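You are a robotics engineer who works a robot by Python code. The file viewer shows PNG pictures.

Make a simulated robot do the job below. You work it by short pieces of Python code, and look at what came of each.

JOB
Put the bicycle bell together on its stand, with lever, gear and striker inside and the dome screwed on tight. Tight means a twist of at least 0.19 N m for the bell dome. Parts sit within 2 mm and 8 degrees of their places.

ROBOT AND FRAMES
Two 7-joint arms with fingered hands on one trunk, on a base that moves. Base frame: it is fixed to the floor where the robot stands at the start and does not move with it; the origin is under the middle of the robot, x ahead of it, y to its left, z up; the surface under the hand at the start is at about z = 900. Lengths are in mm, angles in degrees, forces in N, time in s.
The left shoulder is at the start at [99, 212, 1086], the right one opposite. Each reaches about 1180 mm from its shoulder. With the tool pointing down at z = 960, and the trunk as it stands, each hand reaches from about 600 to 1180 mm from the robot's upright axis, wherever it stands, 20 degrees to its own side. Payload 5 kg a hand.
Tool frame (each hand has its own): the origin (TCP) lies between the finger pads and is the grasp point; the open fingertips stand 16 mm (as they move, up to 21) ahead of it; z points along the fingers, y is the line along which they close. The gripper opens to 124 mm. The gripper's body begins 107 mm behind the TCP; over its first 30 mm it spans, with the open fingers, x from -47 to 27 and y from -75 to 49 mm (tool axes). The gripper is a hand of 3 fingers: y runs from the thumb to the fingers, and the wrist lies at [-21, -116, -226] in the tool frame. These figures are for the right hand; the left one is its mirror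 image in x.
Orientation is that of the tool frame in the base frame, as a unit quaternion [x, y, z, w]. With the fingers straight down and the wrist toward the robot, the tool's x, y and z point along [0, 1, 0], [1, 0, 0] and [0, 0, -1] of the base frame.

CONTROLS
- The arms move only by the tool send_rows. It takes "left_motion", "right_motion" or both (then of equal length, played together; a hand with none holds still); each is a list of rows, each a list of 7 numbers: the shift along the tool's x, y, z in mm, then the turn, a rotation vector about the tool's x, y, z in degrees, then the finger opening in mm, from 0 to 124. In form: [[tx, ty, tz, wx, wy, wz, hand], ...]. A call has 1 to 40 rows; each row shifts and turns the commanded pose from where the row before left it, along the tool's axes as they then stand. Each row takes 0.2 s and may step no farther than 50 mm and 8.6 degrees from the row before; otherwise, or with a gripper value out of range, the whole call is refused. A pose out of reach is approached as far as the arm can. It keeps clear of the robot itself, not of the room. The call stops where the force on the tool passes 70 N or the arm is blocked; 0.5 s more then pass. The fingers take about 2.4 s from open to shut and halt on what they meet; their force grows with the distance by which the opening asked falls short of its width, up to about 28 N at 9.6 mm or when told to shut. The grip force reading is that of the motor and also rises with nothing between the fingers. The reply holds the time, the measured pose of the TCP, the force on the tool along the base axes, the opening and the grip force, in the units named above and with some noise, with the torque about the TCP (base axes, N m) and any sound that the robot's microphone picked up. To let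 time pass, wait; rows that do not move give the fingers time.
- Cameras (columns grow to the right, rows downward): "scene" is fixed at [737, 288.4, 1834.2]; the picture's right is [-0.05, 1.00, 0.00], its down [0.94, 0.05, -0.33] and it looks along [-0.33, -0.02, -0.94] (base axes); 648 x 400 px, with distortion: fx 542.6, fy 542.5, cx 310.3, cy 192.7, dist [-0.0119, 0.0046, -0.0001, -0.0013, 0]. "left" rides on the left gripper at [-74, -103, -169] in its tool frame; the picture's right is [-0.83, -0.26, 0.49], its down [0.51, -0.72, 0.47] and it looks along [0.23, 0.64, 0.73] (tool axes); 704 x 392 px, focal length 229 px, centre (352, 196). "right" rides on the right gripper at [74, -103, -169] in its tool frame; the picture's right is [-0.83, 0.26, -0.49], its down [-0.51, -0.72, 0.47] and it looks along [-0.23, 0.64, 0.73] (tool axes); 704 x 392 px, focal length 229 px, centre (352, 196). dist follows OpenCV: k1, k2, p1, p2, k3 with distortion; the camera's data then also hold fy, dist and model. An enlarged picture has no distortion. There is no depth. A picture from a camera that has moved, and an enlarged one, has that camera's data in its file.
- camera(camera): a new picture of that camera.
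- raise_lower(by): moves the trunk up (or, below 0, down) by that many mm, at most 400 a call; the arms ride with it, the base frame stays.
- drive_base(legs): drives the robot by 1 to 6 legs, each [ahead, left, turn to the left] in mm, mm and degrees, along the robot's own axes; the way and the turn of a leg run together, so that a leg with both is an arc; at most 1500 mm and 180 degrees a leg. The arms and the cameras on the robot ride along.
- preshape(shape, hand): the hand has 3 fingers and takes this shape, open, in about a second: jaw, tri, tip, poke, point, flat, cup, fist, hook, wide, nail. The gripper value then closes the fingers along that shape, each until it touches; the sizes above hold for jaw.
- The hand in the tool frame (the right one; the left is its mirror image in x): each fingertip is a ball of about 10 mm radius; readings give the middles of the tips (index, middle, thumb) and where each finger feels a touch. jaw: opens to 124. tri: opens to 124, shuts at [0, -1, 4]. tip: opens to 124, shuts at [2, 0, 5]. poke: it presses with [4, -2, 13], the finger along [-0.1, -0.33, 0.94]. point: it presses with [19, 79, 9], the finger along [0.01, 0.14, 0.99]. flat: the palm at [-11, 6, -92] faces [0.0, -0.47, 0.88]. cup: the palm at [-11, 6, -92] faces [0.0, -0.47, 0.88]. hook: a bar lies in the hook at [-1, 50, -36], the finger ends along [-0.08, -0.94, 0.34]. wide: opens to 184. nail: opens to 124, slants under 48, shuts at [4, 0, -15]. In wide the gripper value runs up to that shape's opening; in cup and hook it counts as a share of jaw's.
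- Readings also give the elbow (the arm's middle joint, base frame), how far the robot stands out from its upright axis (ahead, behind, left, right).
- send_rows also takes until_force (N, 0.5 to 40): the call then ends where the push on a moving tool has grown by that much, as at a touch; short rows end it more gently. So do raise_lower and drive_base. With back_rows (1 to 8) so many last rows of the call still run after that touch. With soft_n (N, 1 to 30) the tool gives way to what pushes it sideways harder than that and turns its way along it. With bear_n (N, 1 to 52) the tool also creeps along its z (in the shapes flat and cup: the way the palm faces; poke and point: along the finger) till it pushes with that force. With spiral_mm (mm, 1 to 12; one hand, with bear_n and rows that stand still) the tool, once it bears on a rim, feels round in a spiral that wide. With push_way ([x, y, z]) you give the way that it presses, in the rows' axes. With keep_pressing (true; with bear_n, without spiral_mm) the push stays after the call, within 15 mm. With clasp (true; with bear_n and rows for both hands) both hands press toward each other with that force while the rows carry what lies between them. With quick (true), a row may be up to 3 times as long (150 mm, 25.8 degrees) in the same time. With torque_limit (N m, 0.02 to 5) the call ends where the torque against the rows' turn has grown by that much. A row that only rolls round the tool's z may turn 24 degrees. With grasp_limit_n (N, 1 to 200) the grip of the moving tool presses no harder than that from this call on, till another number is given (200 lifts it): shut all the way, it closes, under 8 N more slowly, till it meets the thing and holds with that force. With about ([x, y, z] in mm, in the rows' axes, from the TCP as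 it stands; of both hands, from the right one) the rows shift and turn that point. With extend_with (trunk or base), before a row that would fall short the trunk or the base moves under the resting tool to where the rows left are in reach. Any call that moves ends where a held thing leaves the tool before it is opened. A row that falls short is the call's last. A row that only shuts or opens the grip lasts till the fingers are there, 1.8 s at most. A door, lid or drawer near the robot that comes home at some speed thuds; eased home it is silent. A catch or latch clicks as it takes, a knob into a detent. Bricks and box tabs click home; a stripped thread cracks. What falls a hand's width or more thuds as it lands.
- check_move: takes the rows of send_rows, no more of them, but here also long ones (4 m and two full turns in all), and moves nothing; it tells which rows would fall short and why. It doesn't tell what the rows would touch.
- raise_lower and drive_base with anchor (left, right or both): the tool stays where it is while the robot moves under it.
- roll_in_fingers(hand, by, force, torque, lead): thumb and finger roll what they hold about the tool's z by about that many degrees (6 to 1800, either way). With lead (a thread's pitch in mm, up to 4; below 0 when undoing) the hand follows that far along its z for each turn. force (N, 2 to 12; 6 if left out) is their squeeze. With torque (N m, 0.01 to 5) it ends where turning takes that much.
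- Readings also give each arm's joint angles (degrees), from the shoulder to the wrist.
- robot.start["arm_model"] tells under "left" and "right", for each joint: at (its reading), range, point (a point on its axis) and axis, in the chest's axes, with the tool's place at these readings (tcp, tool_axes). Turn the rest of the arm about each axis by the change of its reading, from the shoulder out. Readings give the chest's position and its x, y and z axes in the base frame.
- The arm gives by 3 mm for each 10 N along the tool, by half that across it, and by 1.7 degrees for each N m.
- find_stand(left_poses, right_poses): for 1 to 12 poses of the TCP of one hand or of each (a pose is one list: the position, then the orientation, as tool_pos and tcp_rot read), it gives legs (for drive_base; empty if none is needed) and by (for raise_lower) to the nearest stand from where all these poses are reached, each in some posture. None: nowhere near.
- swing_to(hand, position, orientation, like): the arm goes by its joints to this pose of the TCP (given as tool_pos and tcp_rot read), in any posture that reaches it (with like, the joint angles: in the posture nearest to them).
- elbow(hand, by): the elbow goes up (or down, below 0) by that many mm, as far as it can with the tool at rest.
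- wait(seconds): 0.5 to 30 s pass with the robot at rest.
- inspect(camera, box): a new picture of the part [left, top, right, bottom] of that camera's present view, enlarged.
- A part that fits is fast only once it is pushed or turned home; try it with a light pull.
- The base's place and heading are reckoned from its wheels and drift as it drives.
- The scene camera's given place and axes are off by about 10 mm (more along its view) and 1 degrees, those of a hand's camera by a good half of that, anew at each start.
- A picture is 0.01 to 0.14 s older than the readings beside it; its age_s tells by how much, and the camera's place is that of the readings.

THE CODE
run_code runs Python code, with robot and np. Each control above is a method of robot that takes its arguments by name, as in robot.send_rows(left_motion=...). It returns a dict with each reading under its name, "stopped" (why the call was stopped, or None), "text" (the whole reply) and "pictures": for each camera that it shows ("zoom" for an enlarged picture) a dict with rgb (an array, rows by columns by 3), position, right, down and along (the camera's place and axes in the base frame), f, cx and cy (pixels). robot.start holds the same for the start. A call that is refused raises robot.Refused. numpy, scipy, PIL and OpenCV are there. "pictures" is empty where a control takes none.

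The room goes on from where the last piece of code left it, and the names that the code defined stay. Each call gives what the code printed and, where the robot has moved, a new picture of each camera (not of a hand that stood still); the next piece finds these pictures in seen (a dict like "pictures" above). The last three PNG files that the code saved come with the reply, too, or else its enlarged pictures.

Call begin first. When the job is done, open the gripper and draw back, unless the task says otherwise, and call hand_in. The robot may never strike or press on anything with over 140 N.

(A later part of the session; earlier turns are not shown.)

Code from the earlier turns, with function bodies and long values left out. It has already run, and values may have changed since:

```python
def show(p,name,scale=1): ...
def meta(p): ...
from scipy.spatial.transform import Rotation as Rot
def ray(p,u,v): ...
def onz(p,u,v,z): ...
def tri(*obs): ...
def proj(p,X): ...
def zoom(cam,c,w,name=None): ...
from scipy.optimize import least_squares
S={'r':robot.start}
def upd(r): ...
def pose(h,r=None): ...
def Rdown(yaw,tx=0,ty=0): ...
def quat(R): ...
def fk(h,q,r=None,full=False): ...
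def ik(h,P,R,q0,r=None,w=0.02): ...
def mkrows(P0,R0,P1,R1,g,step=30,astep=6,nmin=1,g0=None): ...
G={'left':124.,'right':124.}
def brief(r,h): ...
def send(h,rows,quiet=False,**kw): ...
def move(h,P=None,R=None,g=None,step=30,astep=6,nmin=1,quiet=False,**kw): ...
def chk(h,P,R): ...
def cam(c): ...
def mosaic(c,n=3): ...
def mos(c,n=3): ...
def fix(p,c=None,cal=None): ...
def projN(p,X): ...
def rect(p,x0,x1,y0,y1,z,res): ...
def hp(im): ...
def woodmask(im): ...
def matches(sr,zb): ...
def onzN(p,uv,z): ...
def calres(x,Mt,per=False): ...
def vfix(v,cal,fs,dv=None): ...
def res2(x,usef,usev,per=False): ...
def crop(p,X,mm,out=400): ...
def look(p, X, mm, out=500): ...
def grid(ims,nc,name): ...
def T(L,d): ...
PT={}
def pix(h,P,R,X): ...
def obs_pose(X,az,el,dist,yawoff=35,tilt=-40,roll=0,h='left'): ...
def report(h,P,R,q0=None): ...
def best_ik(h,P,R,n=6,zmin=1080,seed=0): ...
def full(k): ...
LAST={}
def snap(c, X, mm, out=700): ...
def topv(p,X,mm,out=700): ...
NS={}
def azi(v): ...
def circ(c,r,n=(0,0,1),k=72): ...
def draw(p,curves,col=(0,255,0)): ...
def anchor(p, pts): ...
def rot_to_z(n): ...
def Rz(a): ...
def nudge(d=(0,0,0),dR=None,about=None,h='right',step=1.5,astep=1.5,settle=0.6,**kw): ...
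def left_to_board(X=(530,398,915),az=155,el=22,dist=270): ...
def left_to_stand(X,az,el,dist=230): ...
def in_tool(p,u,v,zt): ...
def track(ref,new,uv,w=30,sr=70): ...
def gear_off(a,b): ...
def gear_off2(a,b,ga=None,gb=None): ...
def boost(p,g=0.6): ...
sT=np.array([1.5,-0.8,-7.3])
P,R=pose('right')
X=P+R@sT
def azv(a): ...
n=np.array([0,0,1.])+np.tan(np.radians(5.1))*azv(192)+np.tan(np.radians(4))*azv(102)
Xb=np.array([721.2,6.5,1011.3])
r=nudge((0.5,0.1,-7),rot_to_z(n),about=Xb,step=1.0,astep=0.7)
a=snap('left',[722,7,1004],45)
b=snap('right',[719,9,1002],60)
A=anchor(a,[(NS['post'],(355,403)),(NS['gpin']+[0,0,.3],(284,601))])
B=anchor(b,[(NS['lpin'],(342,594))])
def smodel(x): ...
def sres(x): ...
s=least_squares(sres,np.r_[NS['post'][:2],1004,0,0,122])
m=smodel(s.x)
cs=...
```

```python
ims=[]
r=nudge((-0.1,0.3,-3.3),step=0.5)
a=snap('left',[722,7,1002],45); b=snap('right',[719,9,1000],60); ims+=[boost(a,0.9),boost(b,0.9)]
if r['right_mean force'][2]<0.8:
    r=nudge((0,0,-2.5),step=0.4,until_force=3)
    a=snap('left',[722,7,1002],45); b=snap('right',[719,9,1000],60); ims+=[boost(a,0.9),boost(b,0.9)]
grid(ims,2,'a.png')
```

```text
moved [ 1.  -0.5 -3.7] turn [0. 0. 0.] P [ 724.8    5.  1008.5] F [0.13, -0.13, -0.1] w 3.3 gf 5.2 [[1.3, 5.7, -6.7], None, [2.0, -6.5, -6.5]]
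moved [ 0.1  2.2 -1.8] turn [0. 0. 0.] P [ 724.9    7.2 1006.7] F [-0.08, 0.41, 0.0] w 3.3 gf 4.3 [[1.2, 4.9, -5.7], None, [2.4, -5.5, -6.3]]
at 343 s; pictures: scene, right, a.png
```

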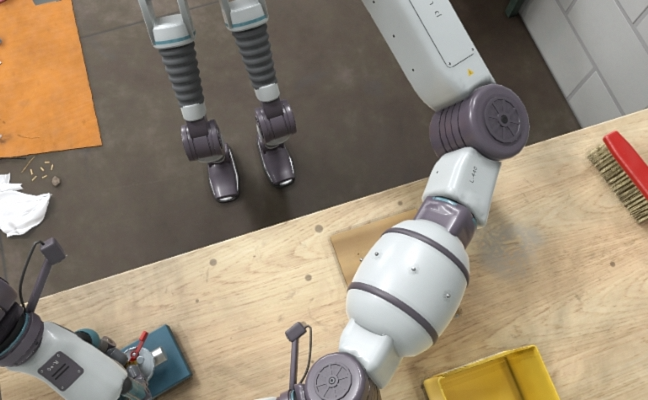

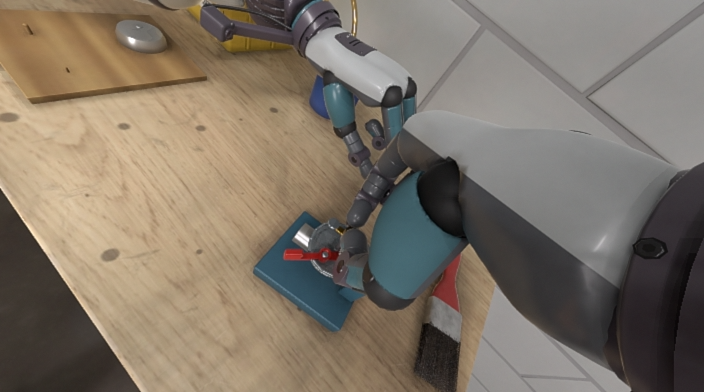

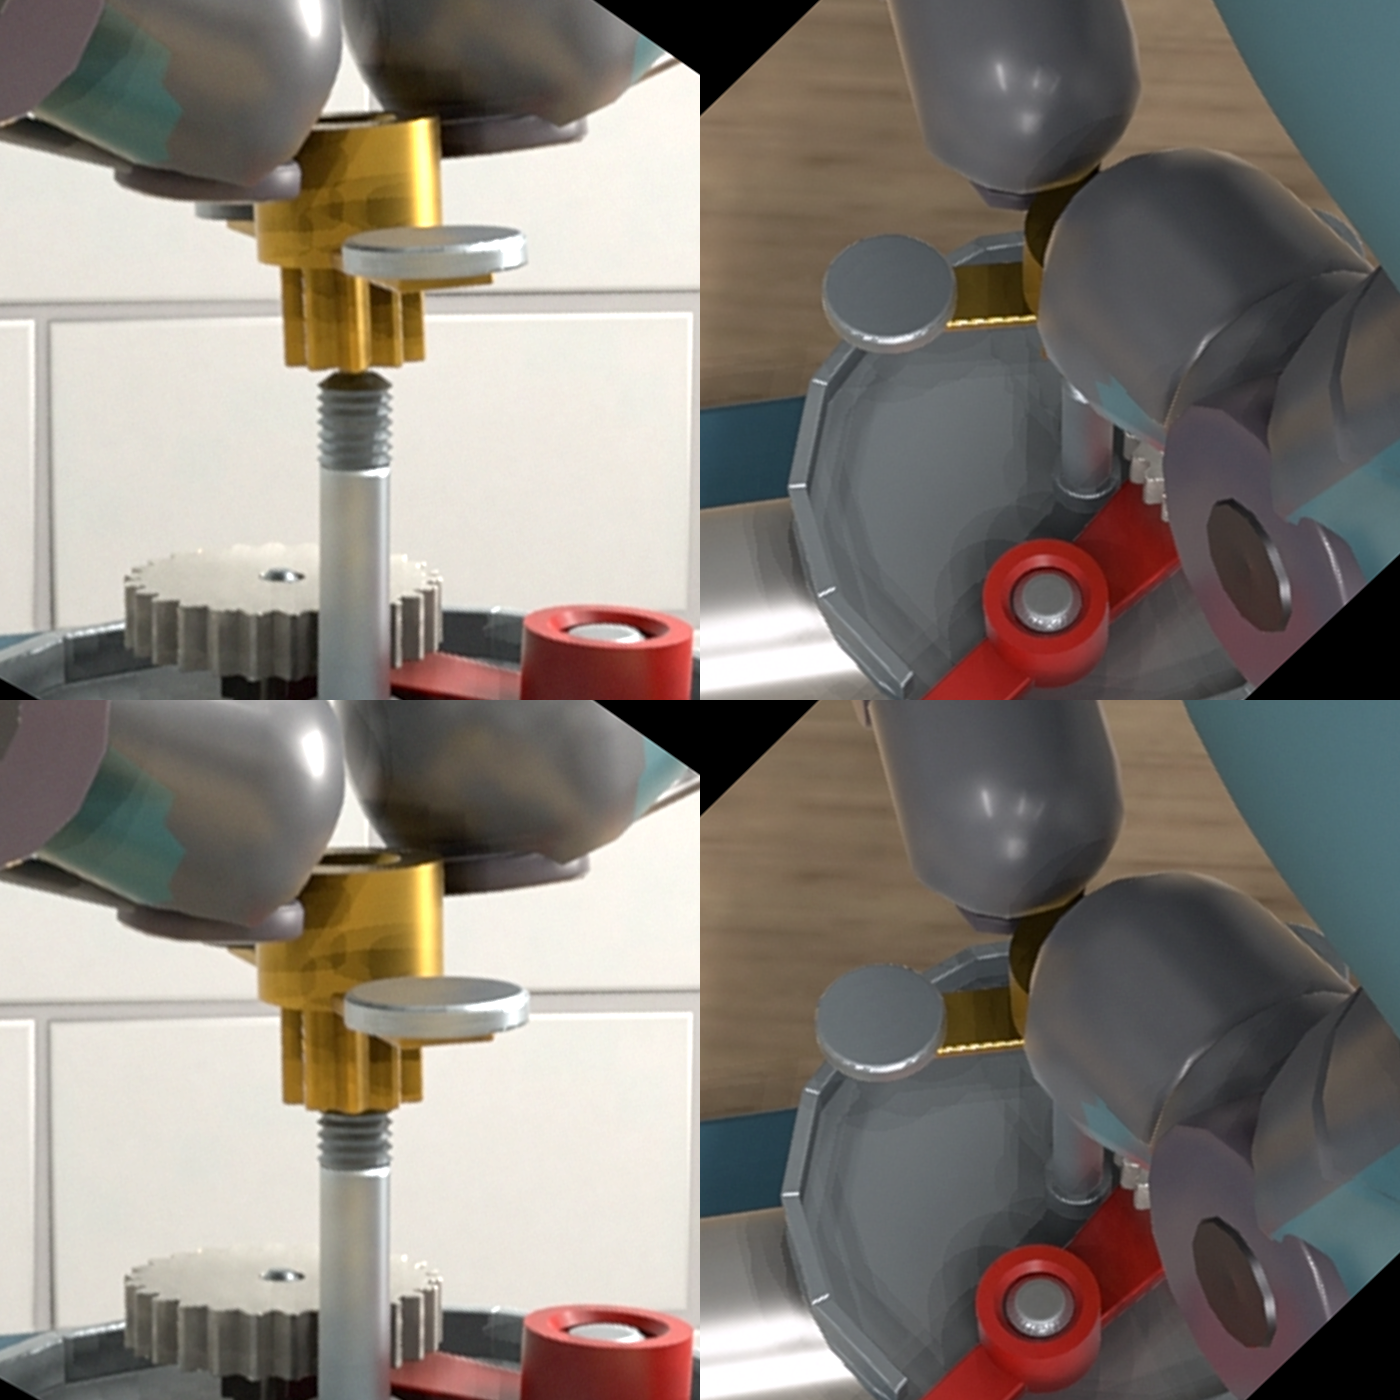

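```python
ims=[]
for dz in(-5,-6.5):
    r=nudge((-0.1,0,dz),step=0.6,until_force=3)
    a=snap('left',[722,7,995],45); b=snap('right',[719,9,995],60); ims+=[boost(a,0.9),boost(b,0.9)]
    if abs(r['right_mean force'][2])>1: break
grid(ims,2,'a.png')
```

```text
moved [-0.9  0.2 -6.7] turn [0. 0. 0.] P [ 724.     7.4 1000. ] F [0.04, 0.01, -0.1] w 2.3 gf 4.9 [[1.9, 5.2, -5.2], None, [2.3, -6.4, -5.5]]
moved [ 0.   0.4 -7.8] turn [0. 0. 0.] P [724.    7.8 992.2] F [0.15, -0.17, -0.31] w 2.4 gf 5.1 [[1.9, 4.1, -5.6], None, [3.4, -6.9, -5.6]]
at 349 s; pictures: scene, right, a.png
```

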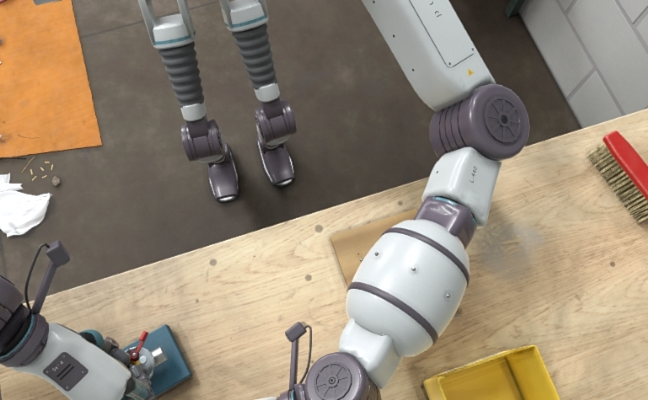

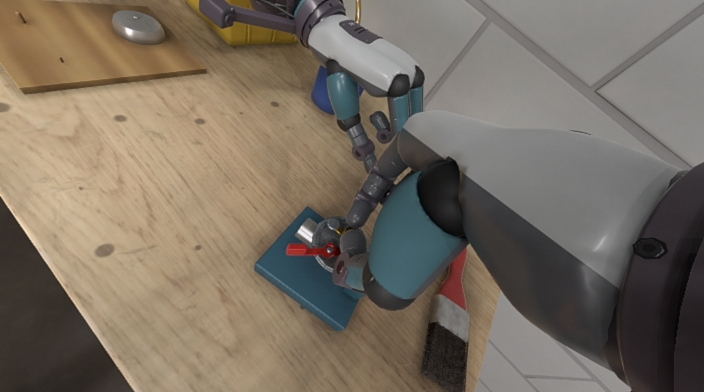

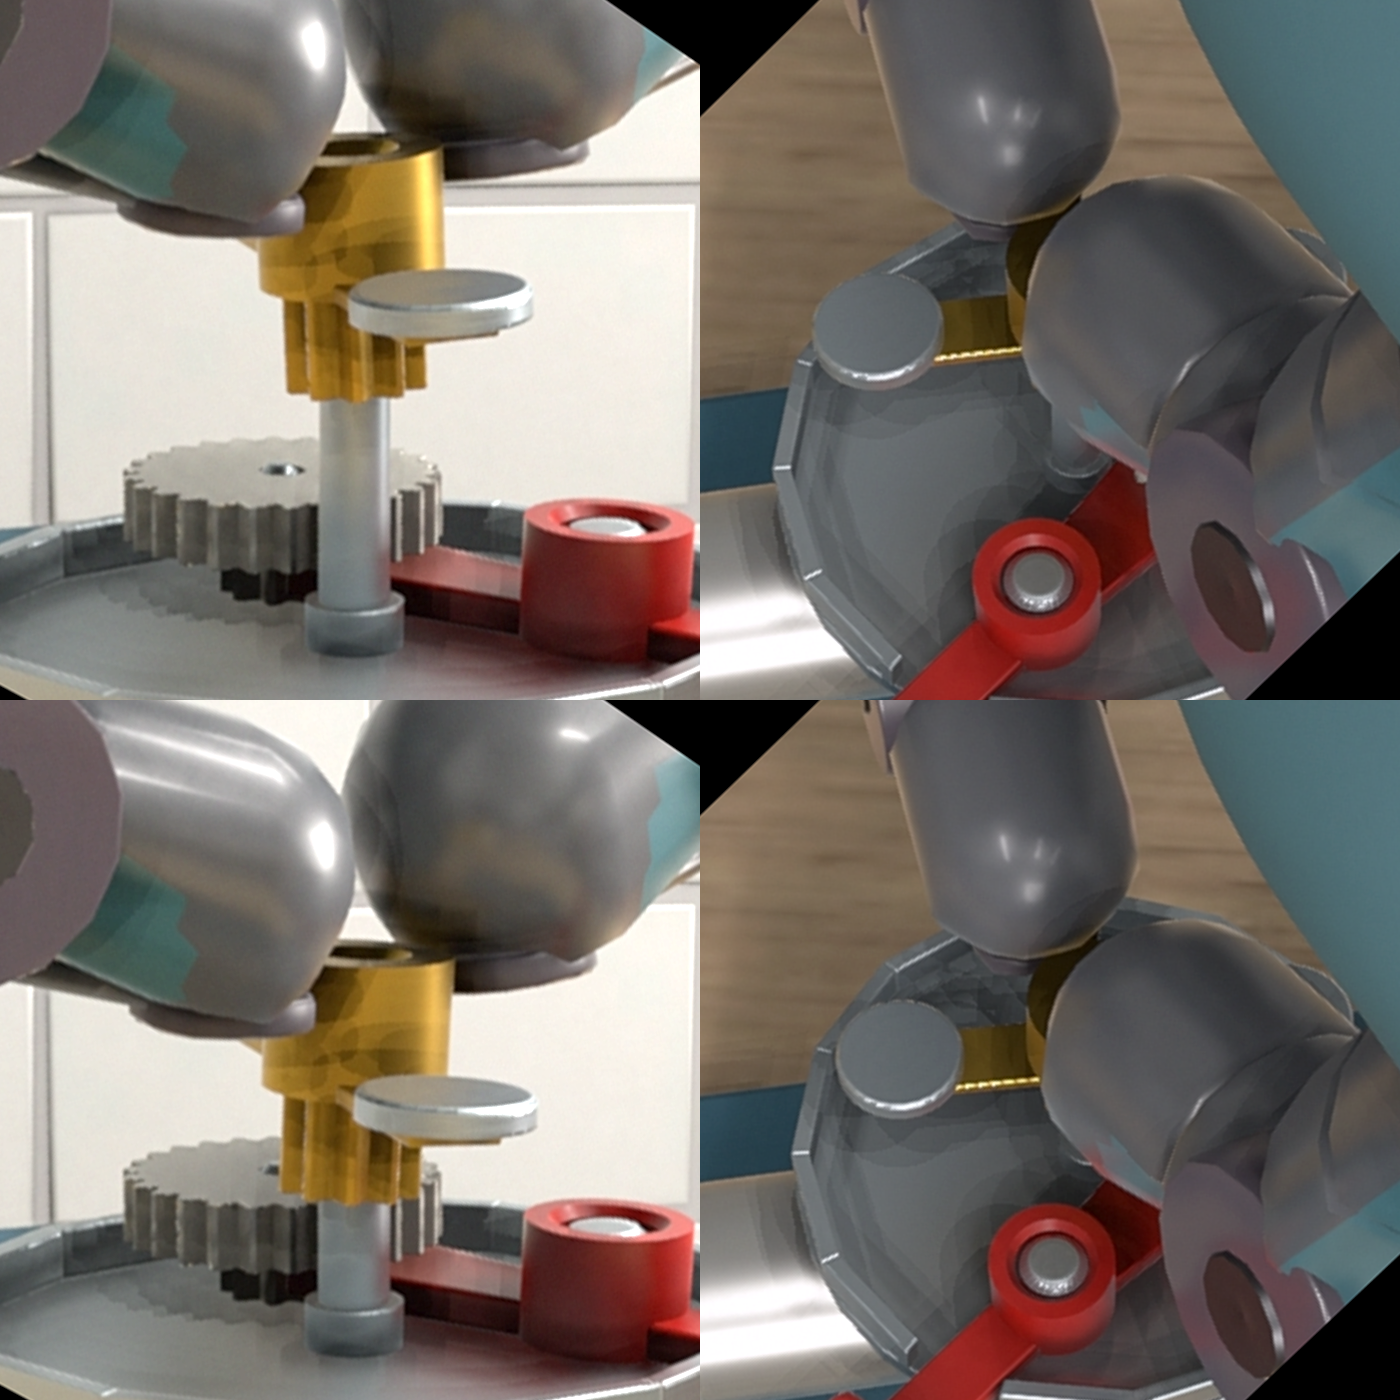

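```python
r=nudge((0.2,0,-4),step=0.4,until_force=2.5)
a=snap('left',[722,7,992],45)
if abs(r['right_mean force'][2])<0.8:
    r=send('right',[[0,0,0,0,0,0,16]]*3); r=upd(robot.wait(seconds=0.8))
b=snap('left',[722,7,992],45)
grid([boost(a,0.9),boost(b,0.9)],2,'a.png')
```

```text
moved [ 1.6 -1.3 -3.6] turn [0. 0. 0.] P [725.6   6.5 988.6] F [0.23, 0.11, -0.18] w 2.4 gf 5.1 [[2.1, 4.3, -5.7], None, [3.1, -7.6, -6.5]]
t=353.7 right P=[725.6   6.5 988.7] yaw=46.2 z=[-0.073, 0.085, -0.994] F=[-0.5, 0.2, -0.2] T=[0.02, -0.01, -0.01] w=15.8 gf=0.1 q=[113.4, 68.1, -87.9, 117.3, 76.5, -52.3, 28.7] stop=None
    ['left_mean force: [0.07, 0.04, 0.04]', 'right_mean force: [-0.1, 0.08, -0.08]', "right joints allow a turn about the tool's z of: [140.0, -190.0]"]
at 355 s; pictures: scene, right, a.png
```

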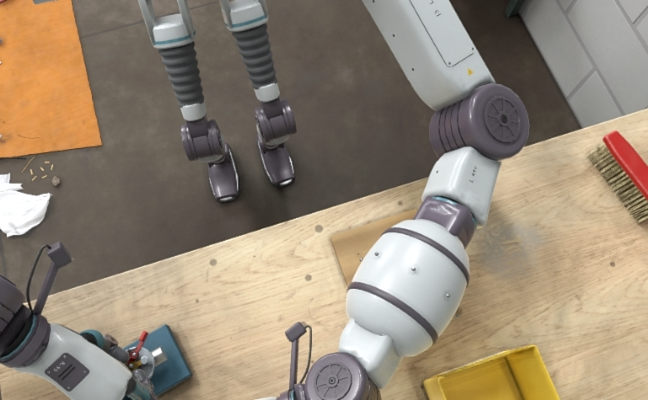

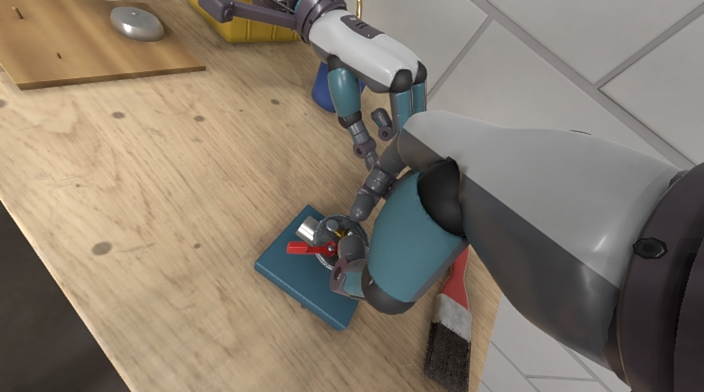

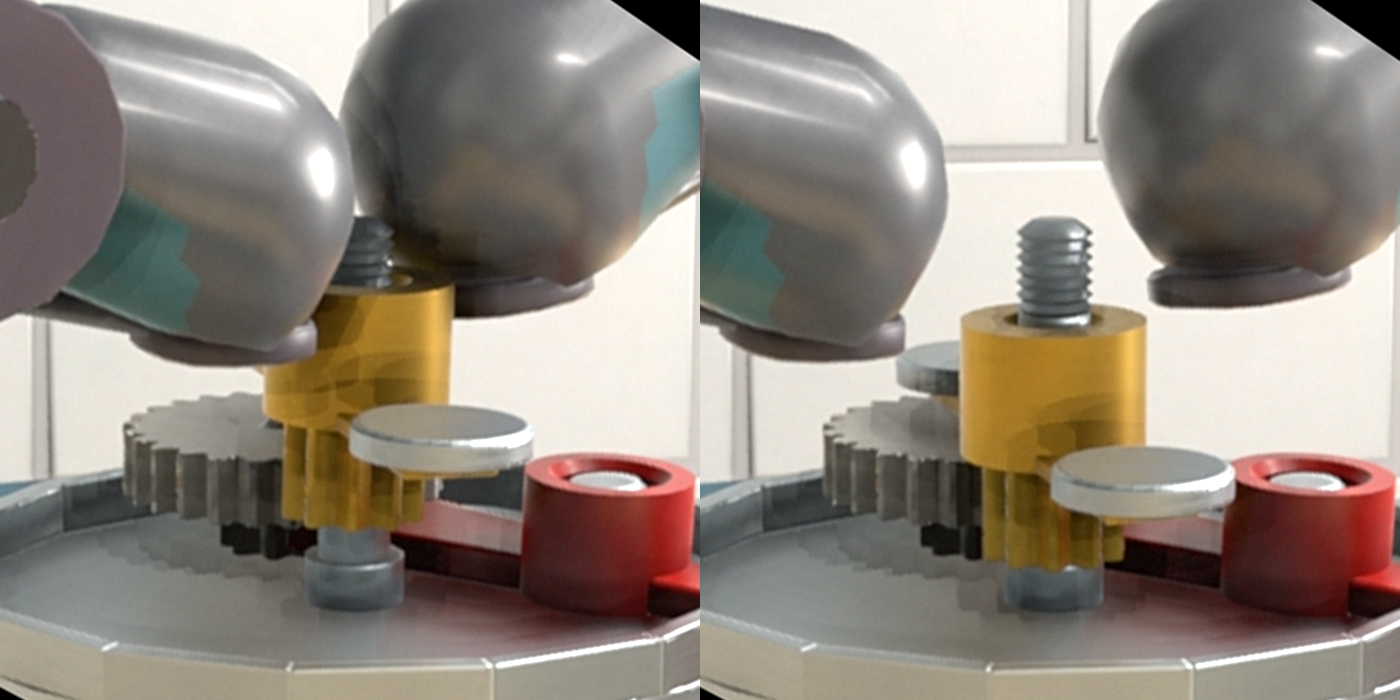

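```python
r=nudge((0,0,25),step=4,settle=0); r=nudge((0,0,35),step=12,settle=0)
r=move('right',[690,-50,1070],Rdown(40)); r=upd(robot.wait(seconds=0.6))
a=snap('left',[714,5,986],80); c=snap('scene',[712,6,982],85); d=snap('right',[714,4,982],85)
inside=(a,c,d)
left_to_board(X=(595,421,920),az=150,el=20,dist=300)
r=upd(robot.wait(seconds=0.6))
b=snap('left',PT['dome']-[0,0,12],75)
grid([a,b,c,d],2,'a.png')
```

```text
moved [-0.1  0.2 23.7] turn [0. 0. 0.] P [ 725.5    6.7 1012.4] F None w 16.0 gf 0.0 None
moved [-0.8 -1.9 36.9] turn [0. 0. 0.] P [ 724.7    4.8 1049.3] F None w 16.0 gf 0.0 None
t=358.3 right P=[ 689.7  -48.1 1069.4] yaw=39.7 z=[0.004, 0.005, -1.0] F=[-0.2, -0.5, -0.4] T=[0.03, 0.01, -0.01] w=16.0 gf=0.0 q=[119.8, 74.4, -84.0, 126.6, 74.3, -64.9, 36.0] stop=None
    ["right joints allow a turn about the tool's z of: [130.0, -200.0]"]
[551.59 608.77 976.15]
t=368.9 left P=[549.9 609.3 975.1] yaw=-7.9 z=[0.701, -0.1, -0.706] F=[-1.6, -0.3, 0.2] T=[-0.03, -0.02, -0.01] w=7.4 gf=0.0 q=[103.2, 90.9, -81.0, 118.2, 88.3, 2.3, -3.3] stop=None
    ["left joints allow a turn about the tool's z of: [0.0, -160.0]"]
[-120.1, 690.6, 1133.7] [ 313.78  662.73 1053.15]
at 370 s; pictures: scene, right, left, a.png
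```

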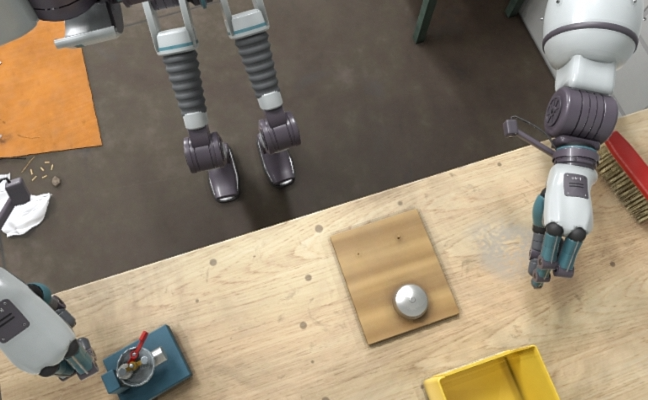

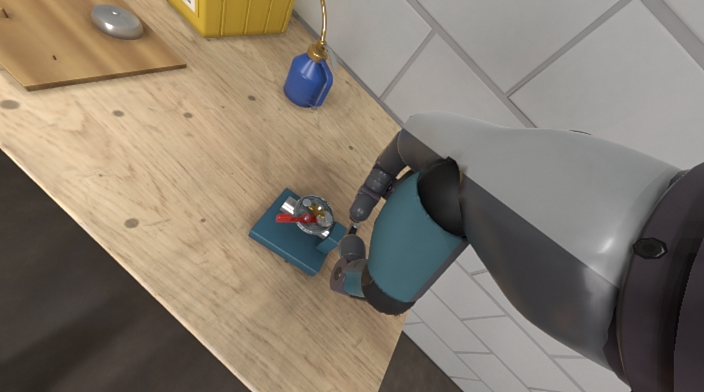

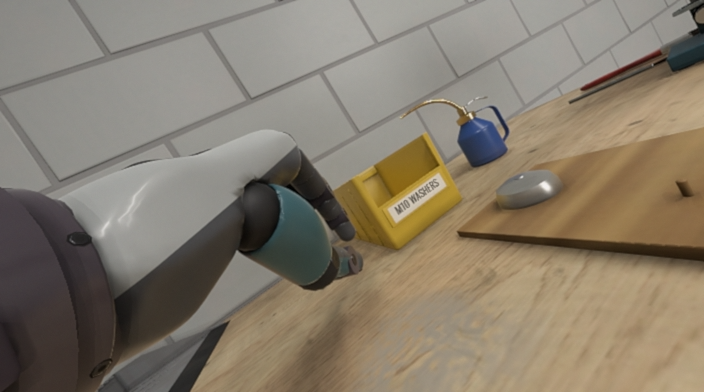

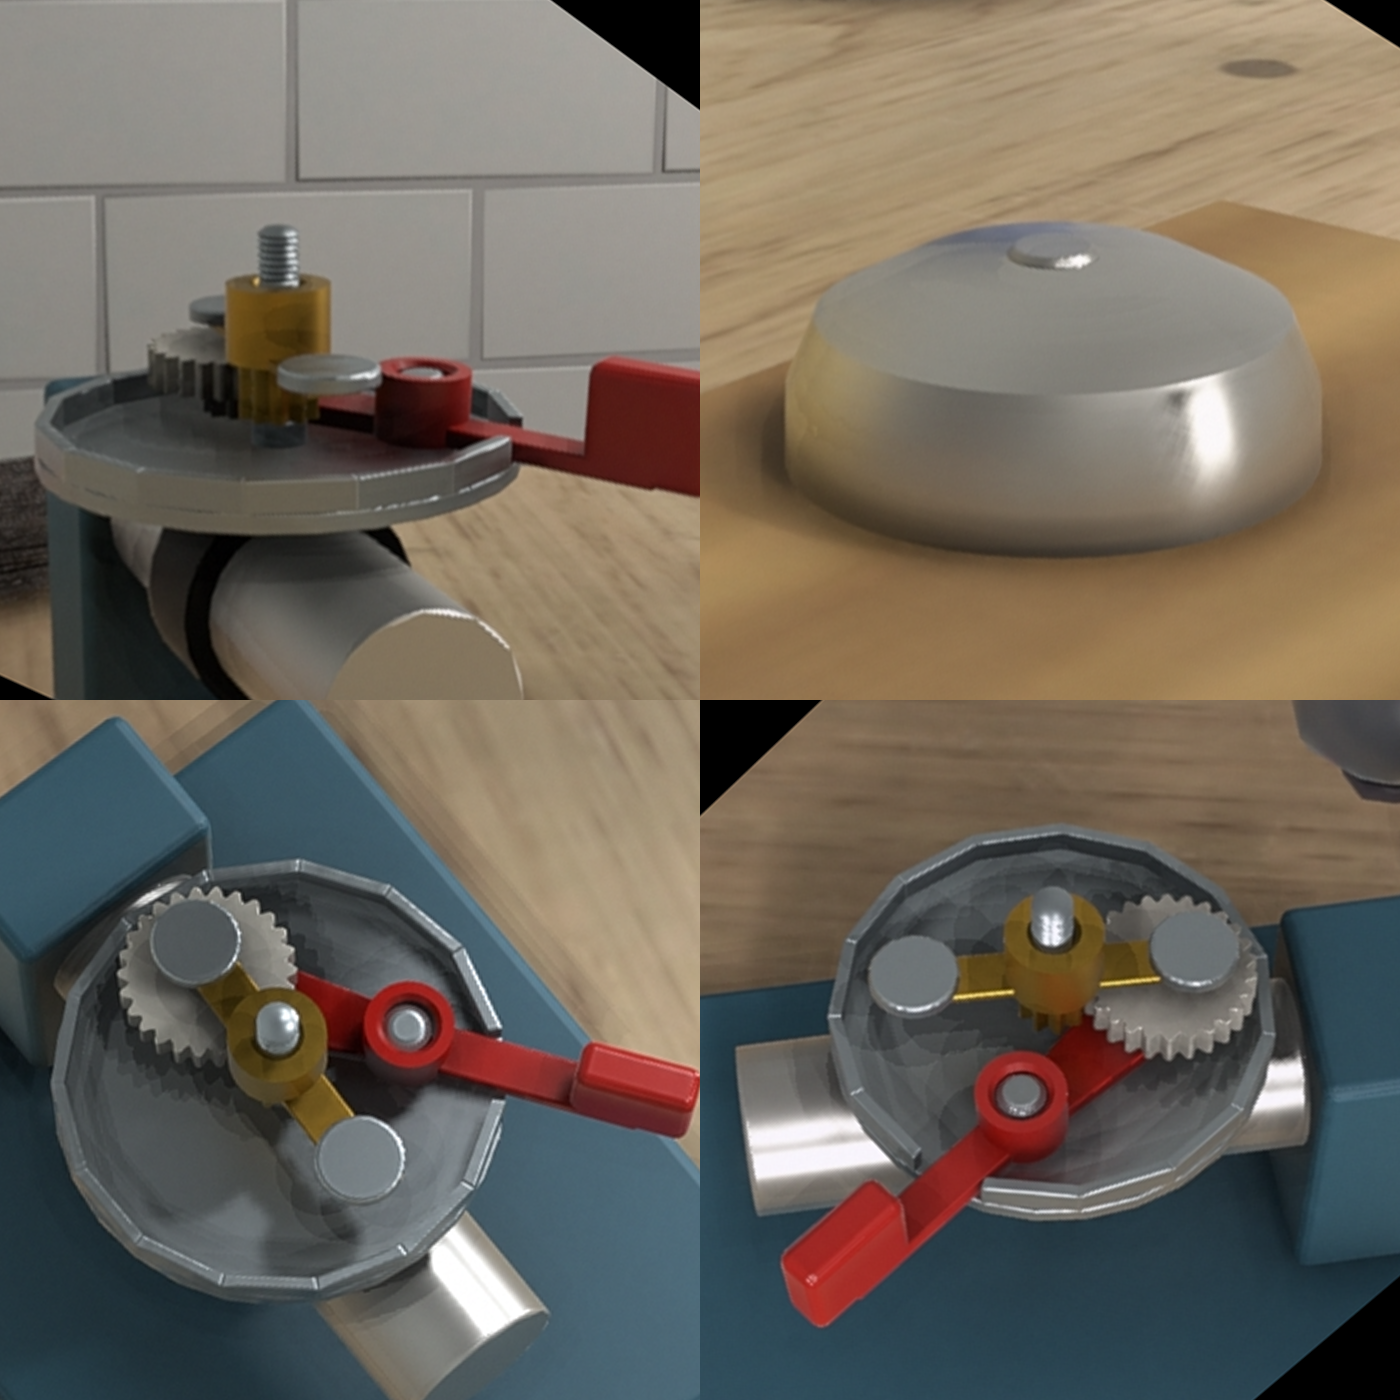

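```python
r=upd(robot.preshape(shape='tri',hand='right')); G['right']=124
Rg=Rdown(115); dT=np.array([-1.8,0,0])
Pg=np.r_[PT['dome'][:2],955]-Rg@dT
r=move('right',[640,180,1080],Rdown(80),g=72,quiet=True)
r=move('right',np.r_[Pg[:2],1020],Rg,quiet=True)
r=move('right',Pg,Rg,step=12); r=upd(robot.wait(seconds=0.6)); print(r['right_fingertips'],r['right_grip_width'])
a=snap('left',PT['dome']-[0,0,0],130); b=snap('right',PT['dome']-[0,0,10],120)
D0=np.r_[PT['dome'][:2],908.9]
grid([draw(x,[PT['dome'],circ(D0,28.75),circ(D0+[0,0,17],25.7)]) for x in(a,b)],2,'a.png')
```

```text
t=377.6 right P=[594.1 421.3 956.1] yaw=114.8 z=[0.004, -0.001, -1.0] F=[-0.7, 1.5, 0.0] T=[0.04, -0.02, -0.01] w=72.5 gf=0.0 q=[118.3, 17.1, -83.2, 88.1, 102.6, -62.2, -28.0] stop=None
    ["right joints allow a turn about the tool's z of: [210.0, -140.0]"]
[[12.4, 45.9, 5.0], [-11.4, 46.1, 5.4], [0.3, -46.8, 4.3]] 72.5
at 378 s; pictures: scene, right, a.png
```

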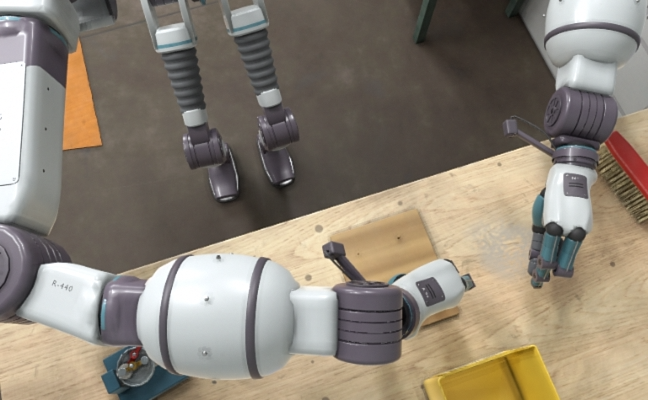

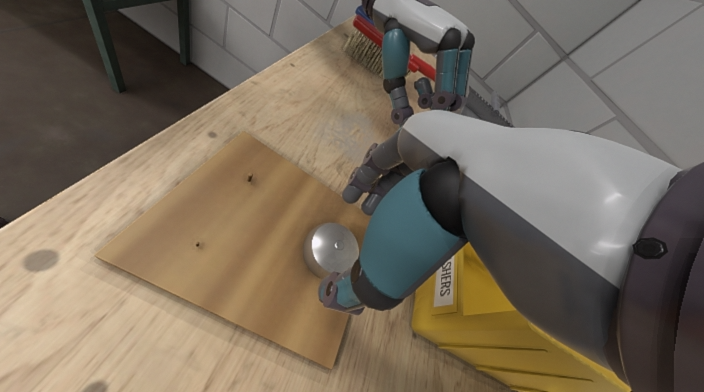

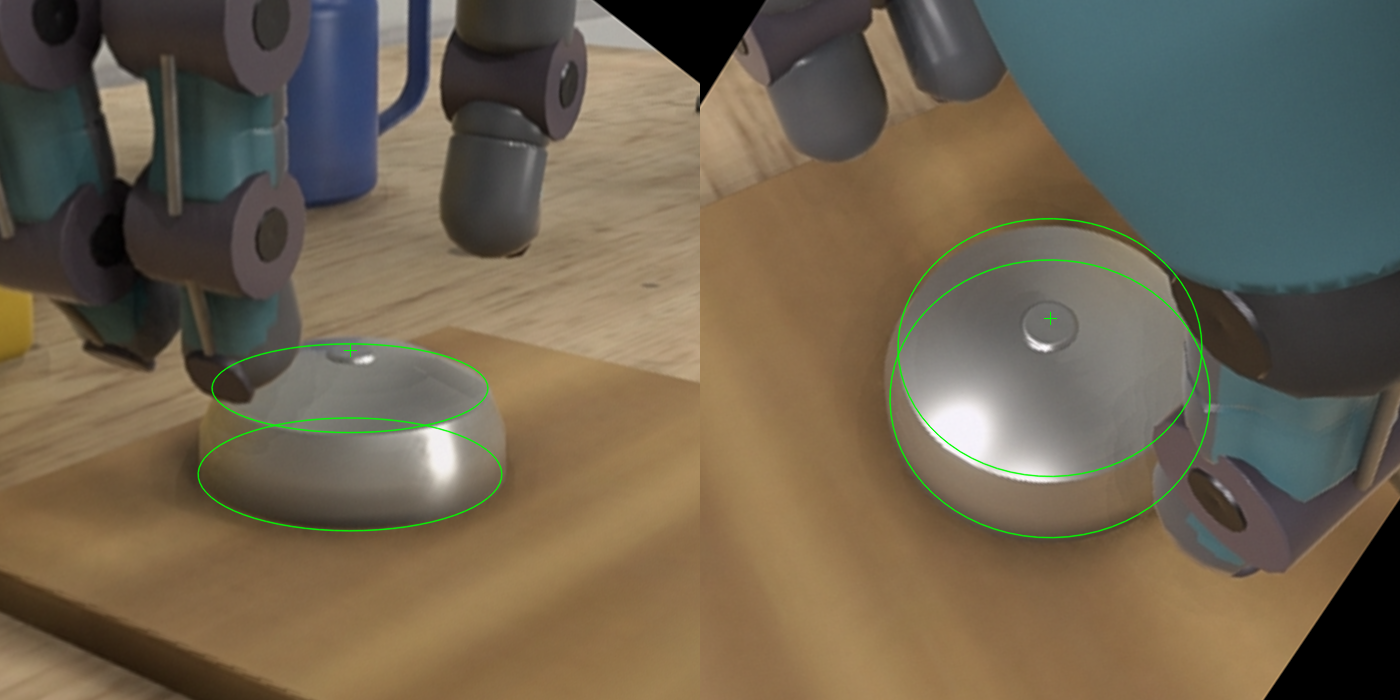

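```python
g=onz(b,350,324,932.7); print(g)
dT=np.array([0.4,-0.3,0]); Pg=np.r_[((g+PT['dome'])/2)[:2],931]-Rg@dT
r=move('right',Pg,Rdown(115,-0.5),step=4)
r=send('right',[[0,0,0.6,0,0,0,72]]*16,until_force=3); r=upd(robot.wait(seconds=0.6)); brief(r,'right')
a=snap('left',PT['dome']-[0,0,10],110); b=snap('right',PT['dome']-[0,0,10],110)
grid([a,b],2,'a.png')
```

```text
[595.12 419.63 932.7 ]
t=380.0 right P=[595.5 419.3 930.4] yaw=114.8 z=[-0.008, 0.008, -1.0] F=[-0.1, 0.8, -0.4] T=[-0.01, 0.02, 0.0] w=72.5 gf=0.0 q=[116.7, 17.6, -84.3, 88.1, 102.3, -60.3, -29.2] stop=None
    ["right joints allow a turn about the tool's z of: [190.0, -140.0]"]
t=383.0 right P=[594.2 419.6 925.7] yaw=114.8 z=[-0.008, 0.007, -1.0] F=[0.6, 0.7, 0.5] T=[-0.03, 0.02, 0.06] w=72.4 gf=0.0 q=[116.3, 17.5, -84.4, 88.1, 101.9, -60.2, -29.2] stop=stopped in row 13 (right hand): the force on the tool changed by as much as was asked; the commanded pose now lies on the row's line, as far along as the tool got
    ['right_touch: [-, -, [4.6, -53.1, 16.5]]', "right joints allow a turn about the tool's z of: [190.0, -140.0]", "stopped in row 13 (right hand): the force on the tool changed by as much as was asked; the commanded pose now lies on the row's line, as far along as the tool got"]
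t=383.6 right P=[594.2 419.7 925.7] yaw=114.8 z=[-0.008, 0.007, -1.0] F=[-0.6, 0.6, 0.4] T=[-0.04, -0.01, -0.02] w=72.4 gf=0.1 q=[116.3, 17.5, -84.3, 88.1, 101.9, -60.2, -29.2] stop=None
    ['left_mean force: [0.09, 0.13, -0.12]', 'right_mean force: [0.35, -0.13, 0.44]', 'right_touch: [-, -, [5.0, -53.0, 15.8]]']
at 384 s; pictures: scene, right, a.png
```

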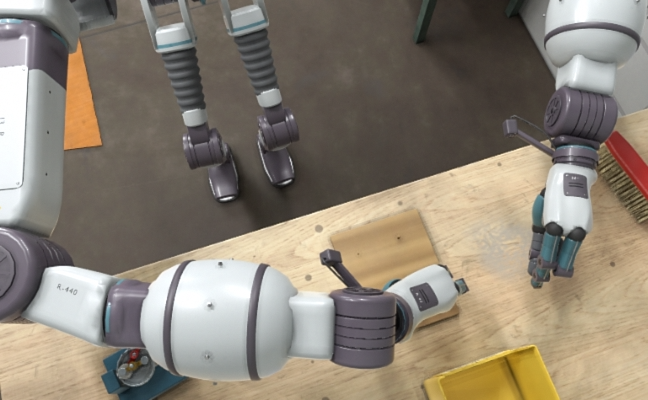

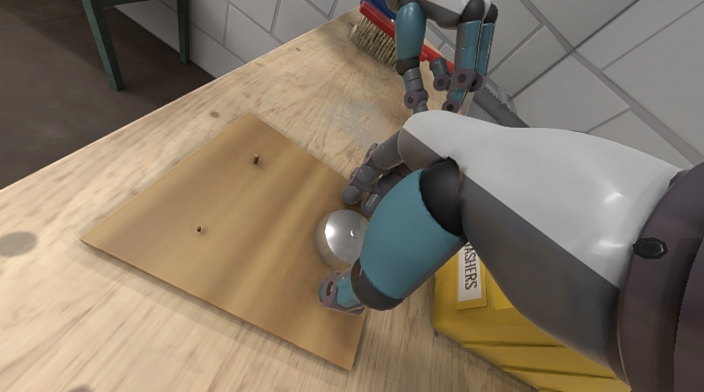

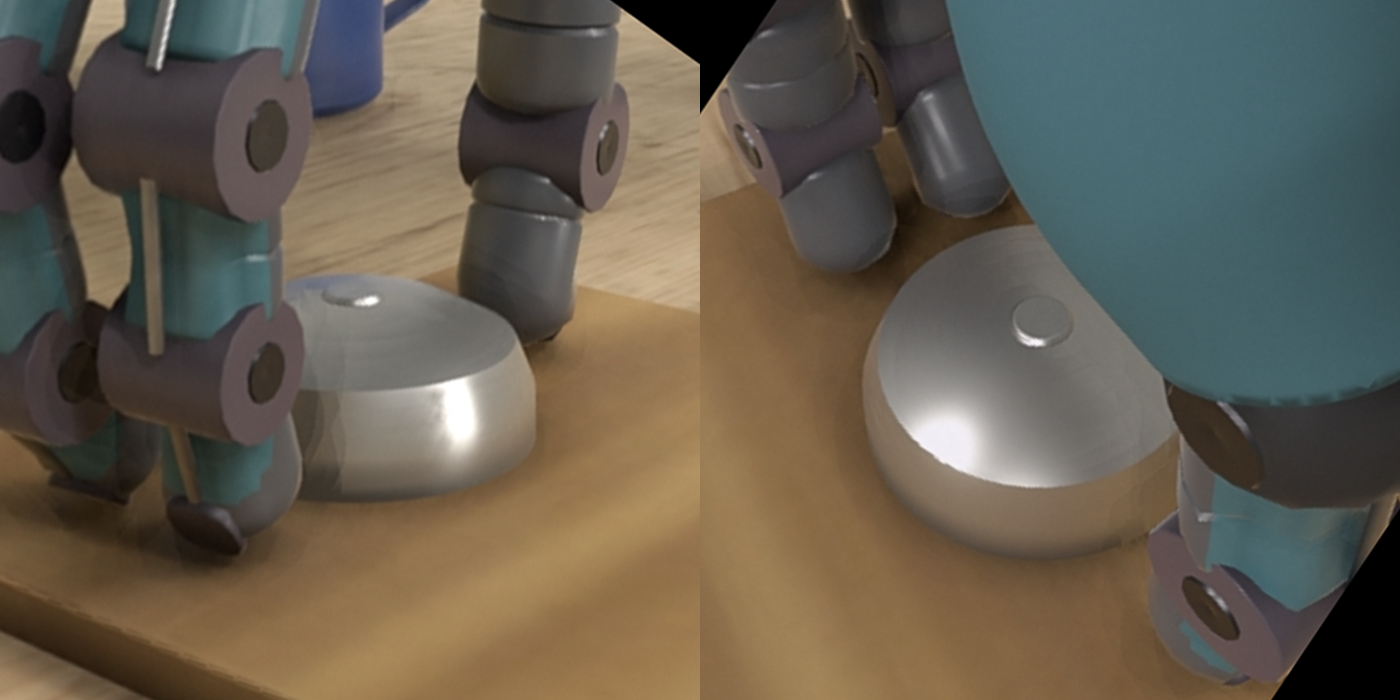

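```python
P,R=pose('right'); print(in_tool(b,343,320,16.3-23.8))
r=send('right',[[0,0,0,0,0,0,0]]*2,grasp_limit_n=8); r=upd(robot.wait(seconds=0.6)); brief(r,'right'); print(r['right_fingertips'])
a=snap('left',PT['dome']-[0,0,10],100); b=snap('right',PT['dome']-[0,0,10],100)
r=nudge((0,0,5),step=1); print(r['right_fingertips'])
r=upd(robot.wait(seconds=2)); brief(r,'right'); print(r['right_fingertips'])
c=snap('left',PT['dome']-[0,0,10],100); d=snap('right',PT['dome']-[0,0,5],100)
grid([a,b,c,d],2,'a.png')
```

```text
[ 0.67 -0.72 -7.5 ]
t=385.5 right P=[594.2 419.6 925.8] yaw=114.8 z=[-0.008, 0.007, -1.0] F=[-0.5, 0.2, 1.4] T=[-0.05, -0.02, 0.01] w=48.4 gf=8.2 q=[116.3, 17.5, -84.3, 88.1, 101.9, -60.2, -29.2] stop=None
    ['left_mean force: [-0.01, -0.1, -0.1]', 'right_mean force: [0.19, -0.43, 1.02]', 'right_touch: [[9.9, 24.0, 7.1], [-8.7, 24.2, 7.2], [0.1, -29.7, 6.8]]', "right joints allow a turn about the tool's z of: [190.0, -140.0]"]
t=386.1 right P=[594.2 419.7 925.9] yaw=114.8 z=[-0.008, 0.007, -1.0] F=[0.2, -1.3, 0.8] T=[-0.06, -0.01, -0.01] w=48.3 gf=8.2 q=[116.3, 17.5, -84.3, 88.1, 101.9, -60.2, -29.2] stop=None
    ['left_mean force: [-0.02, 0.28, 0.21]', 'right_mean force: [0.12, -0.12, 1.12]', 'right_touch: [[10.2, 23.7, 6.0], [-8.6, 23.9, 6.9], [0.2, -29.8, 7.6]]']
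[[12.1, 30.7, 4.9], [-12.0, 31.2, 5.0], [0.4, -37.8, 3.2]]
moved [0.8 0.3 4.4] turn [ 0.11  0.02 -0.  ] P [595.  420.  930.3] F [-0.07, -0.07, -0.45] w 47.7 gf 8.1 [[9.7, 24.1, 6.6], [-8.4, 24.4, 7.8], [-0.4, -29.8, 5.8]]
[[12.1, 31.0, 4.7], [-12.0, 31.2, 5.0], [0.4, -37.8, 3.2]]
t=390.1 right P=[595.  420.  930.3] yaw=114.8 z=[-0.008, 0.008, -1.0] F=[-0.4, 0.4, -0.6] T=[0.01, -0.04, -0.02] w=47.7 gf=7.9 q=[116.5, 17.5, -84.1, 88.1, 102.1, -60.5, -29.1] stop=None
    ['left_mean force: [-0.02, 0.09, -0.17]', 'right_mean force: [-0.03, -0.24, -0.38]', 'right_touch: [[10.0, 24.3, 7.0], [-8.8, 24.1, 6.7], [0.3, -30.4, 5.3]]']
[[12.1, 31.0, 4.7], [-12.0, 31.2, 5.0], [0.4, -37.8, 3.2]]
at 390 s; pictures: scene, right, a.png
```

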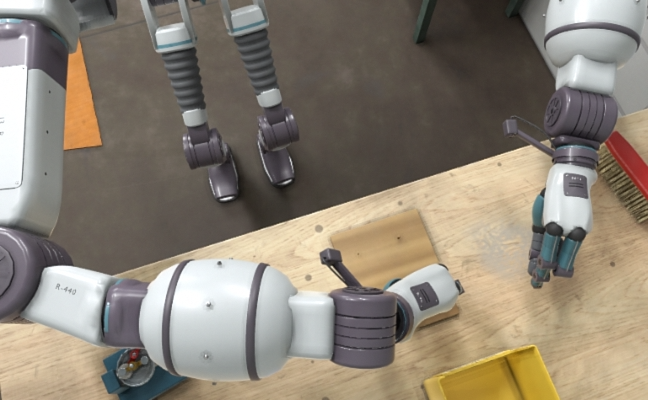

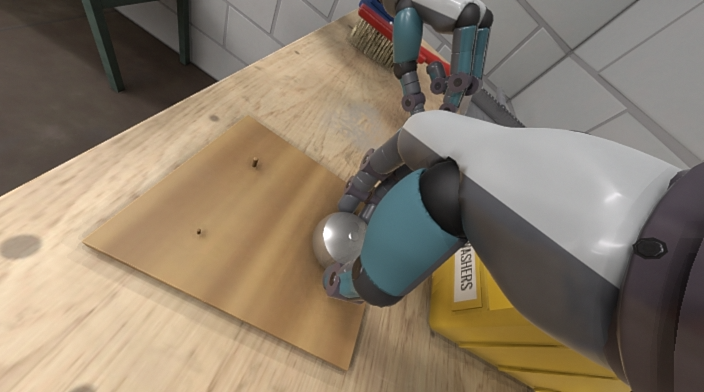

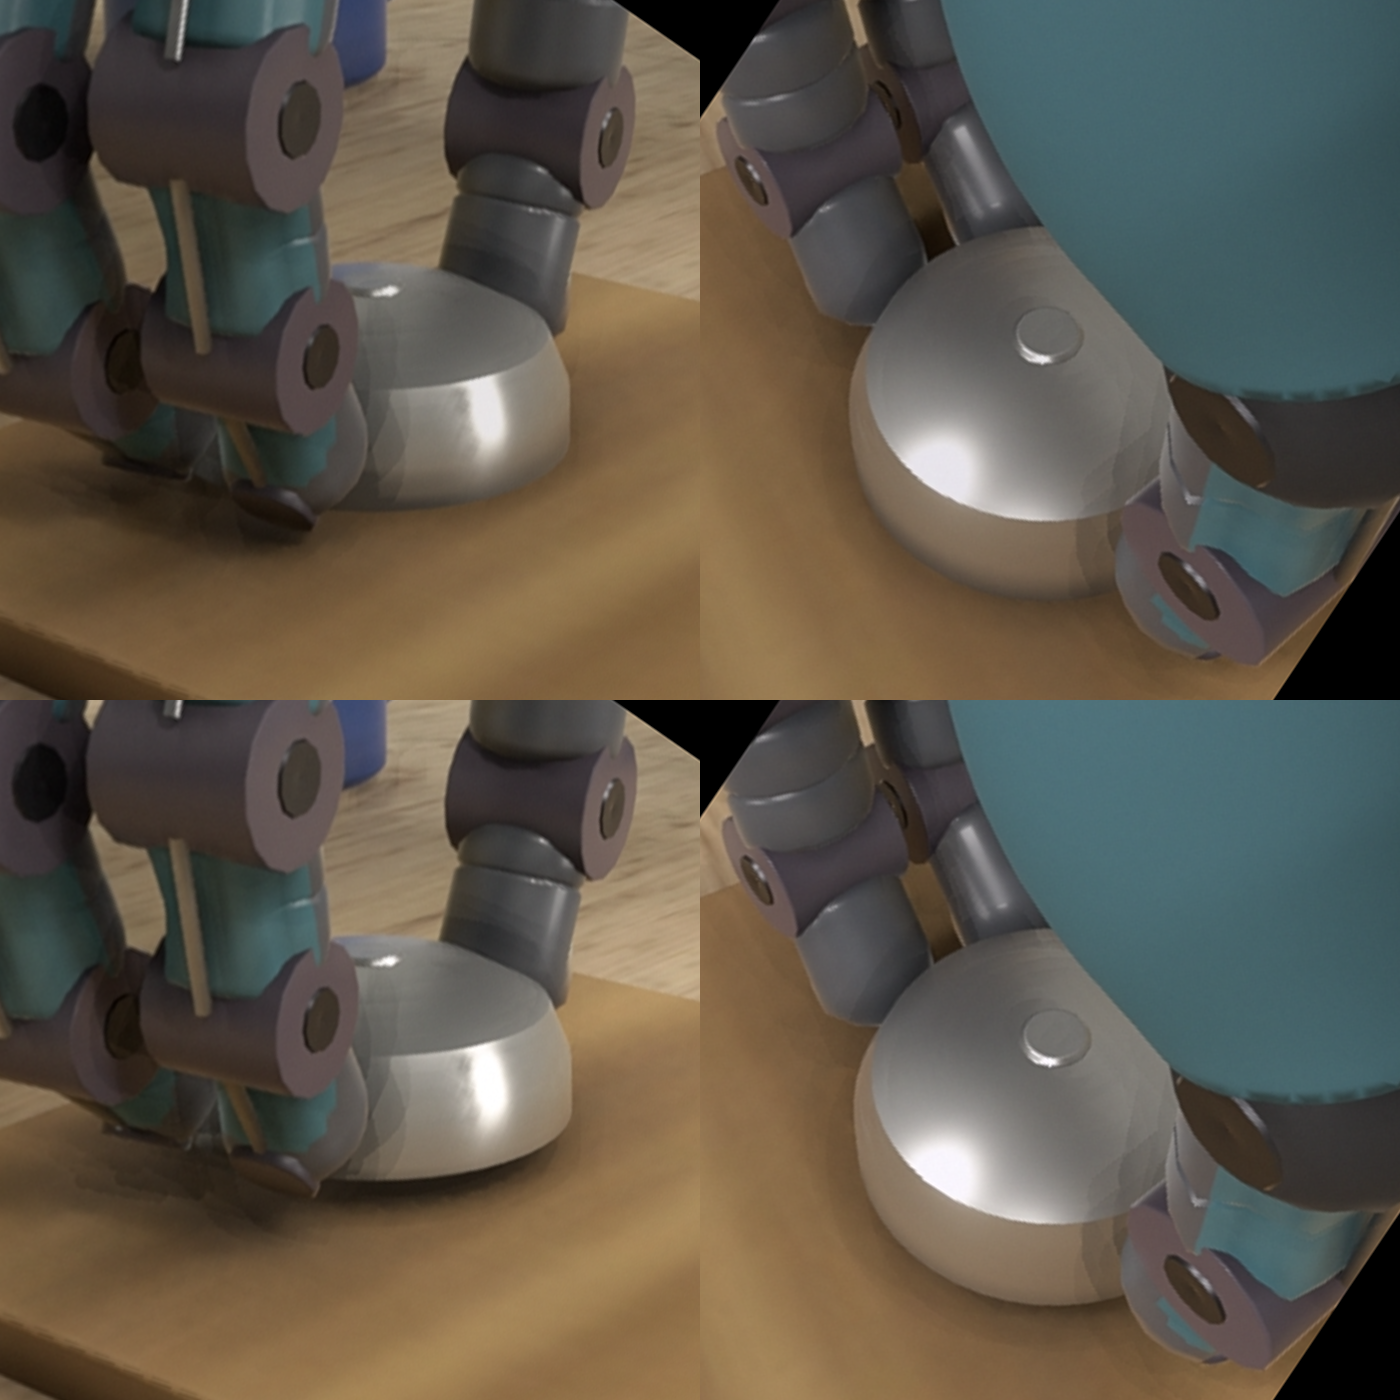

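```python
r=nudge((0,0,20),step=4,settle=0); r=nudge((0,0,35),step=6,settle=0); r=nudge((0,0,52),step=6); print(r['right_fingertips'])
dT=np.array([0.5,-3.0,16.3])
P,R=pose('right'); X=P+R@dT; print(X,LAST['left']['position'])
a=snap('left',X+[0,0,10],80); b=snap('right',X+[0,0,12],90)
grid([a,b],2,'a.png')
```

```text
moved [ 0.6 -0.1 20.6] turn [0. 0. 0.] P [595.6 419.9 950.9] F None w 46.7 gf 8.1 [[9.8, 24.1, 7.4], [-8.7, 24.2, 7.8], [0.7, -30.5, 5.4]]
moved [-0.3  1.7 34.4] turn [0. 0. 0.] P [595.3 421.6 985.3] F None w 46.7 gf 7.9 [[10.2, 23.7, 7.9], [-9.5, 23.4, 6.8], [0.0, -29.7, 6.1]]
moved [-0.3 -0.5 52.7] turn [0. 0. 0.] P [ 595.   421.1 1038. ] F [-0.09, 0.08, -0.39] w 46.7 gf 8.4 [[10.3, 24.1, 8.0], [-9.0, 24.6, 7.1], [-0.5, -30.1, 5.8]]
[[13.5, 31.2, 5.0], [-12.3, 30.0, 4.2], [0.4, -37.8, 3.2]]
[ 595.67  418.31 1021.67] [ 342.39  559.87 1023.53]
at 396 s; pictures: scene, right, a.png
```

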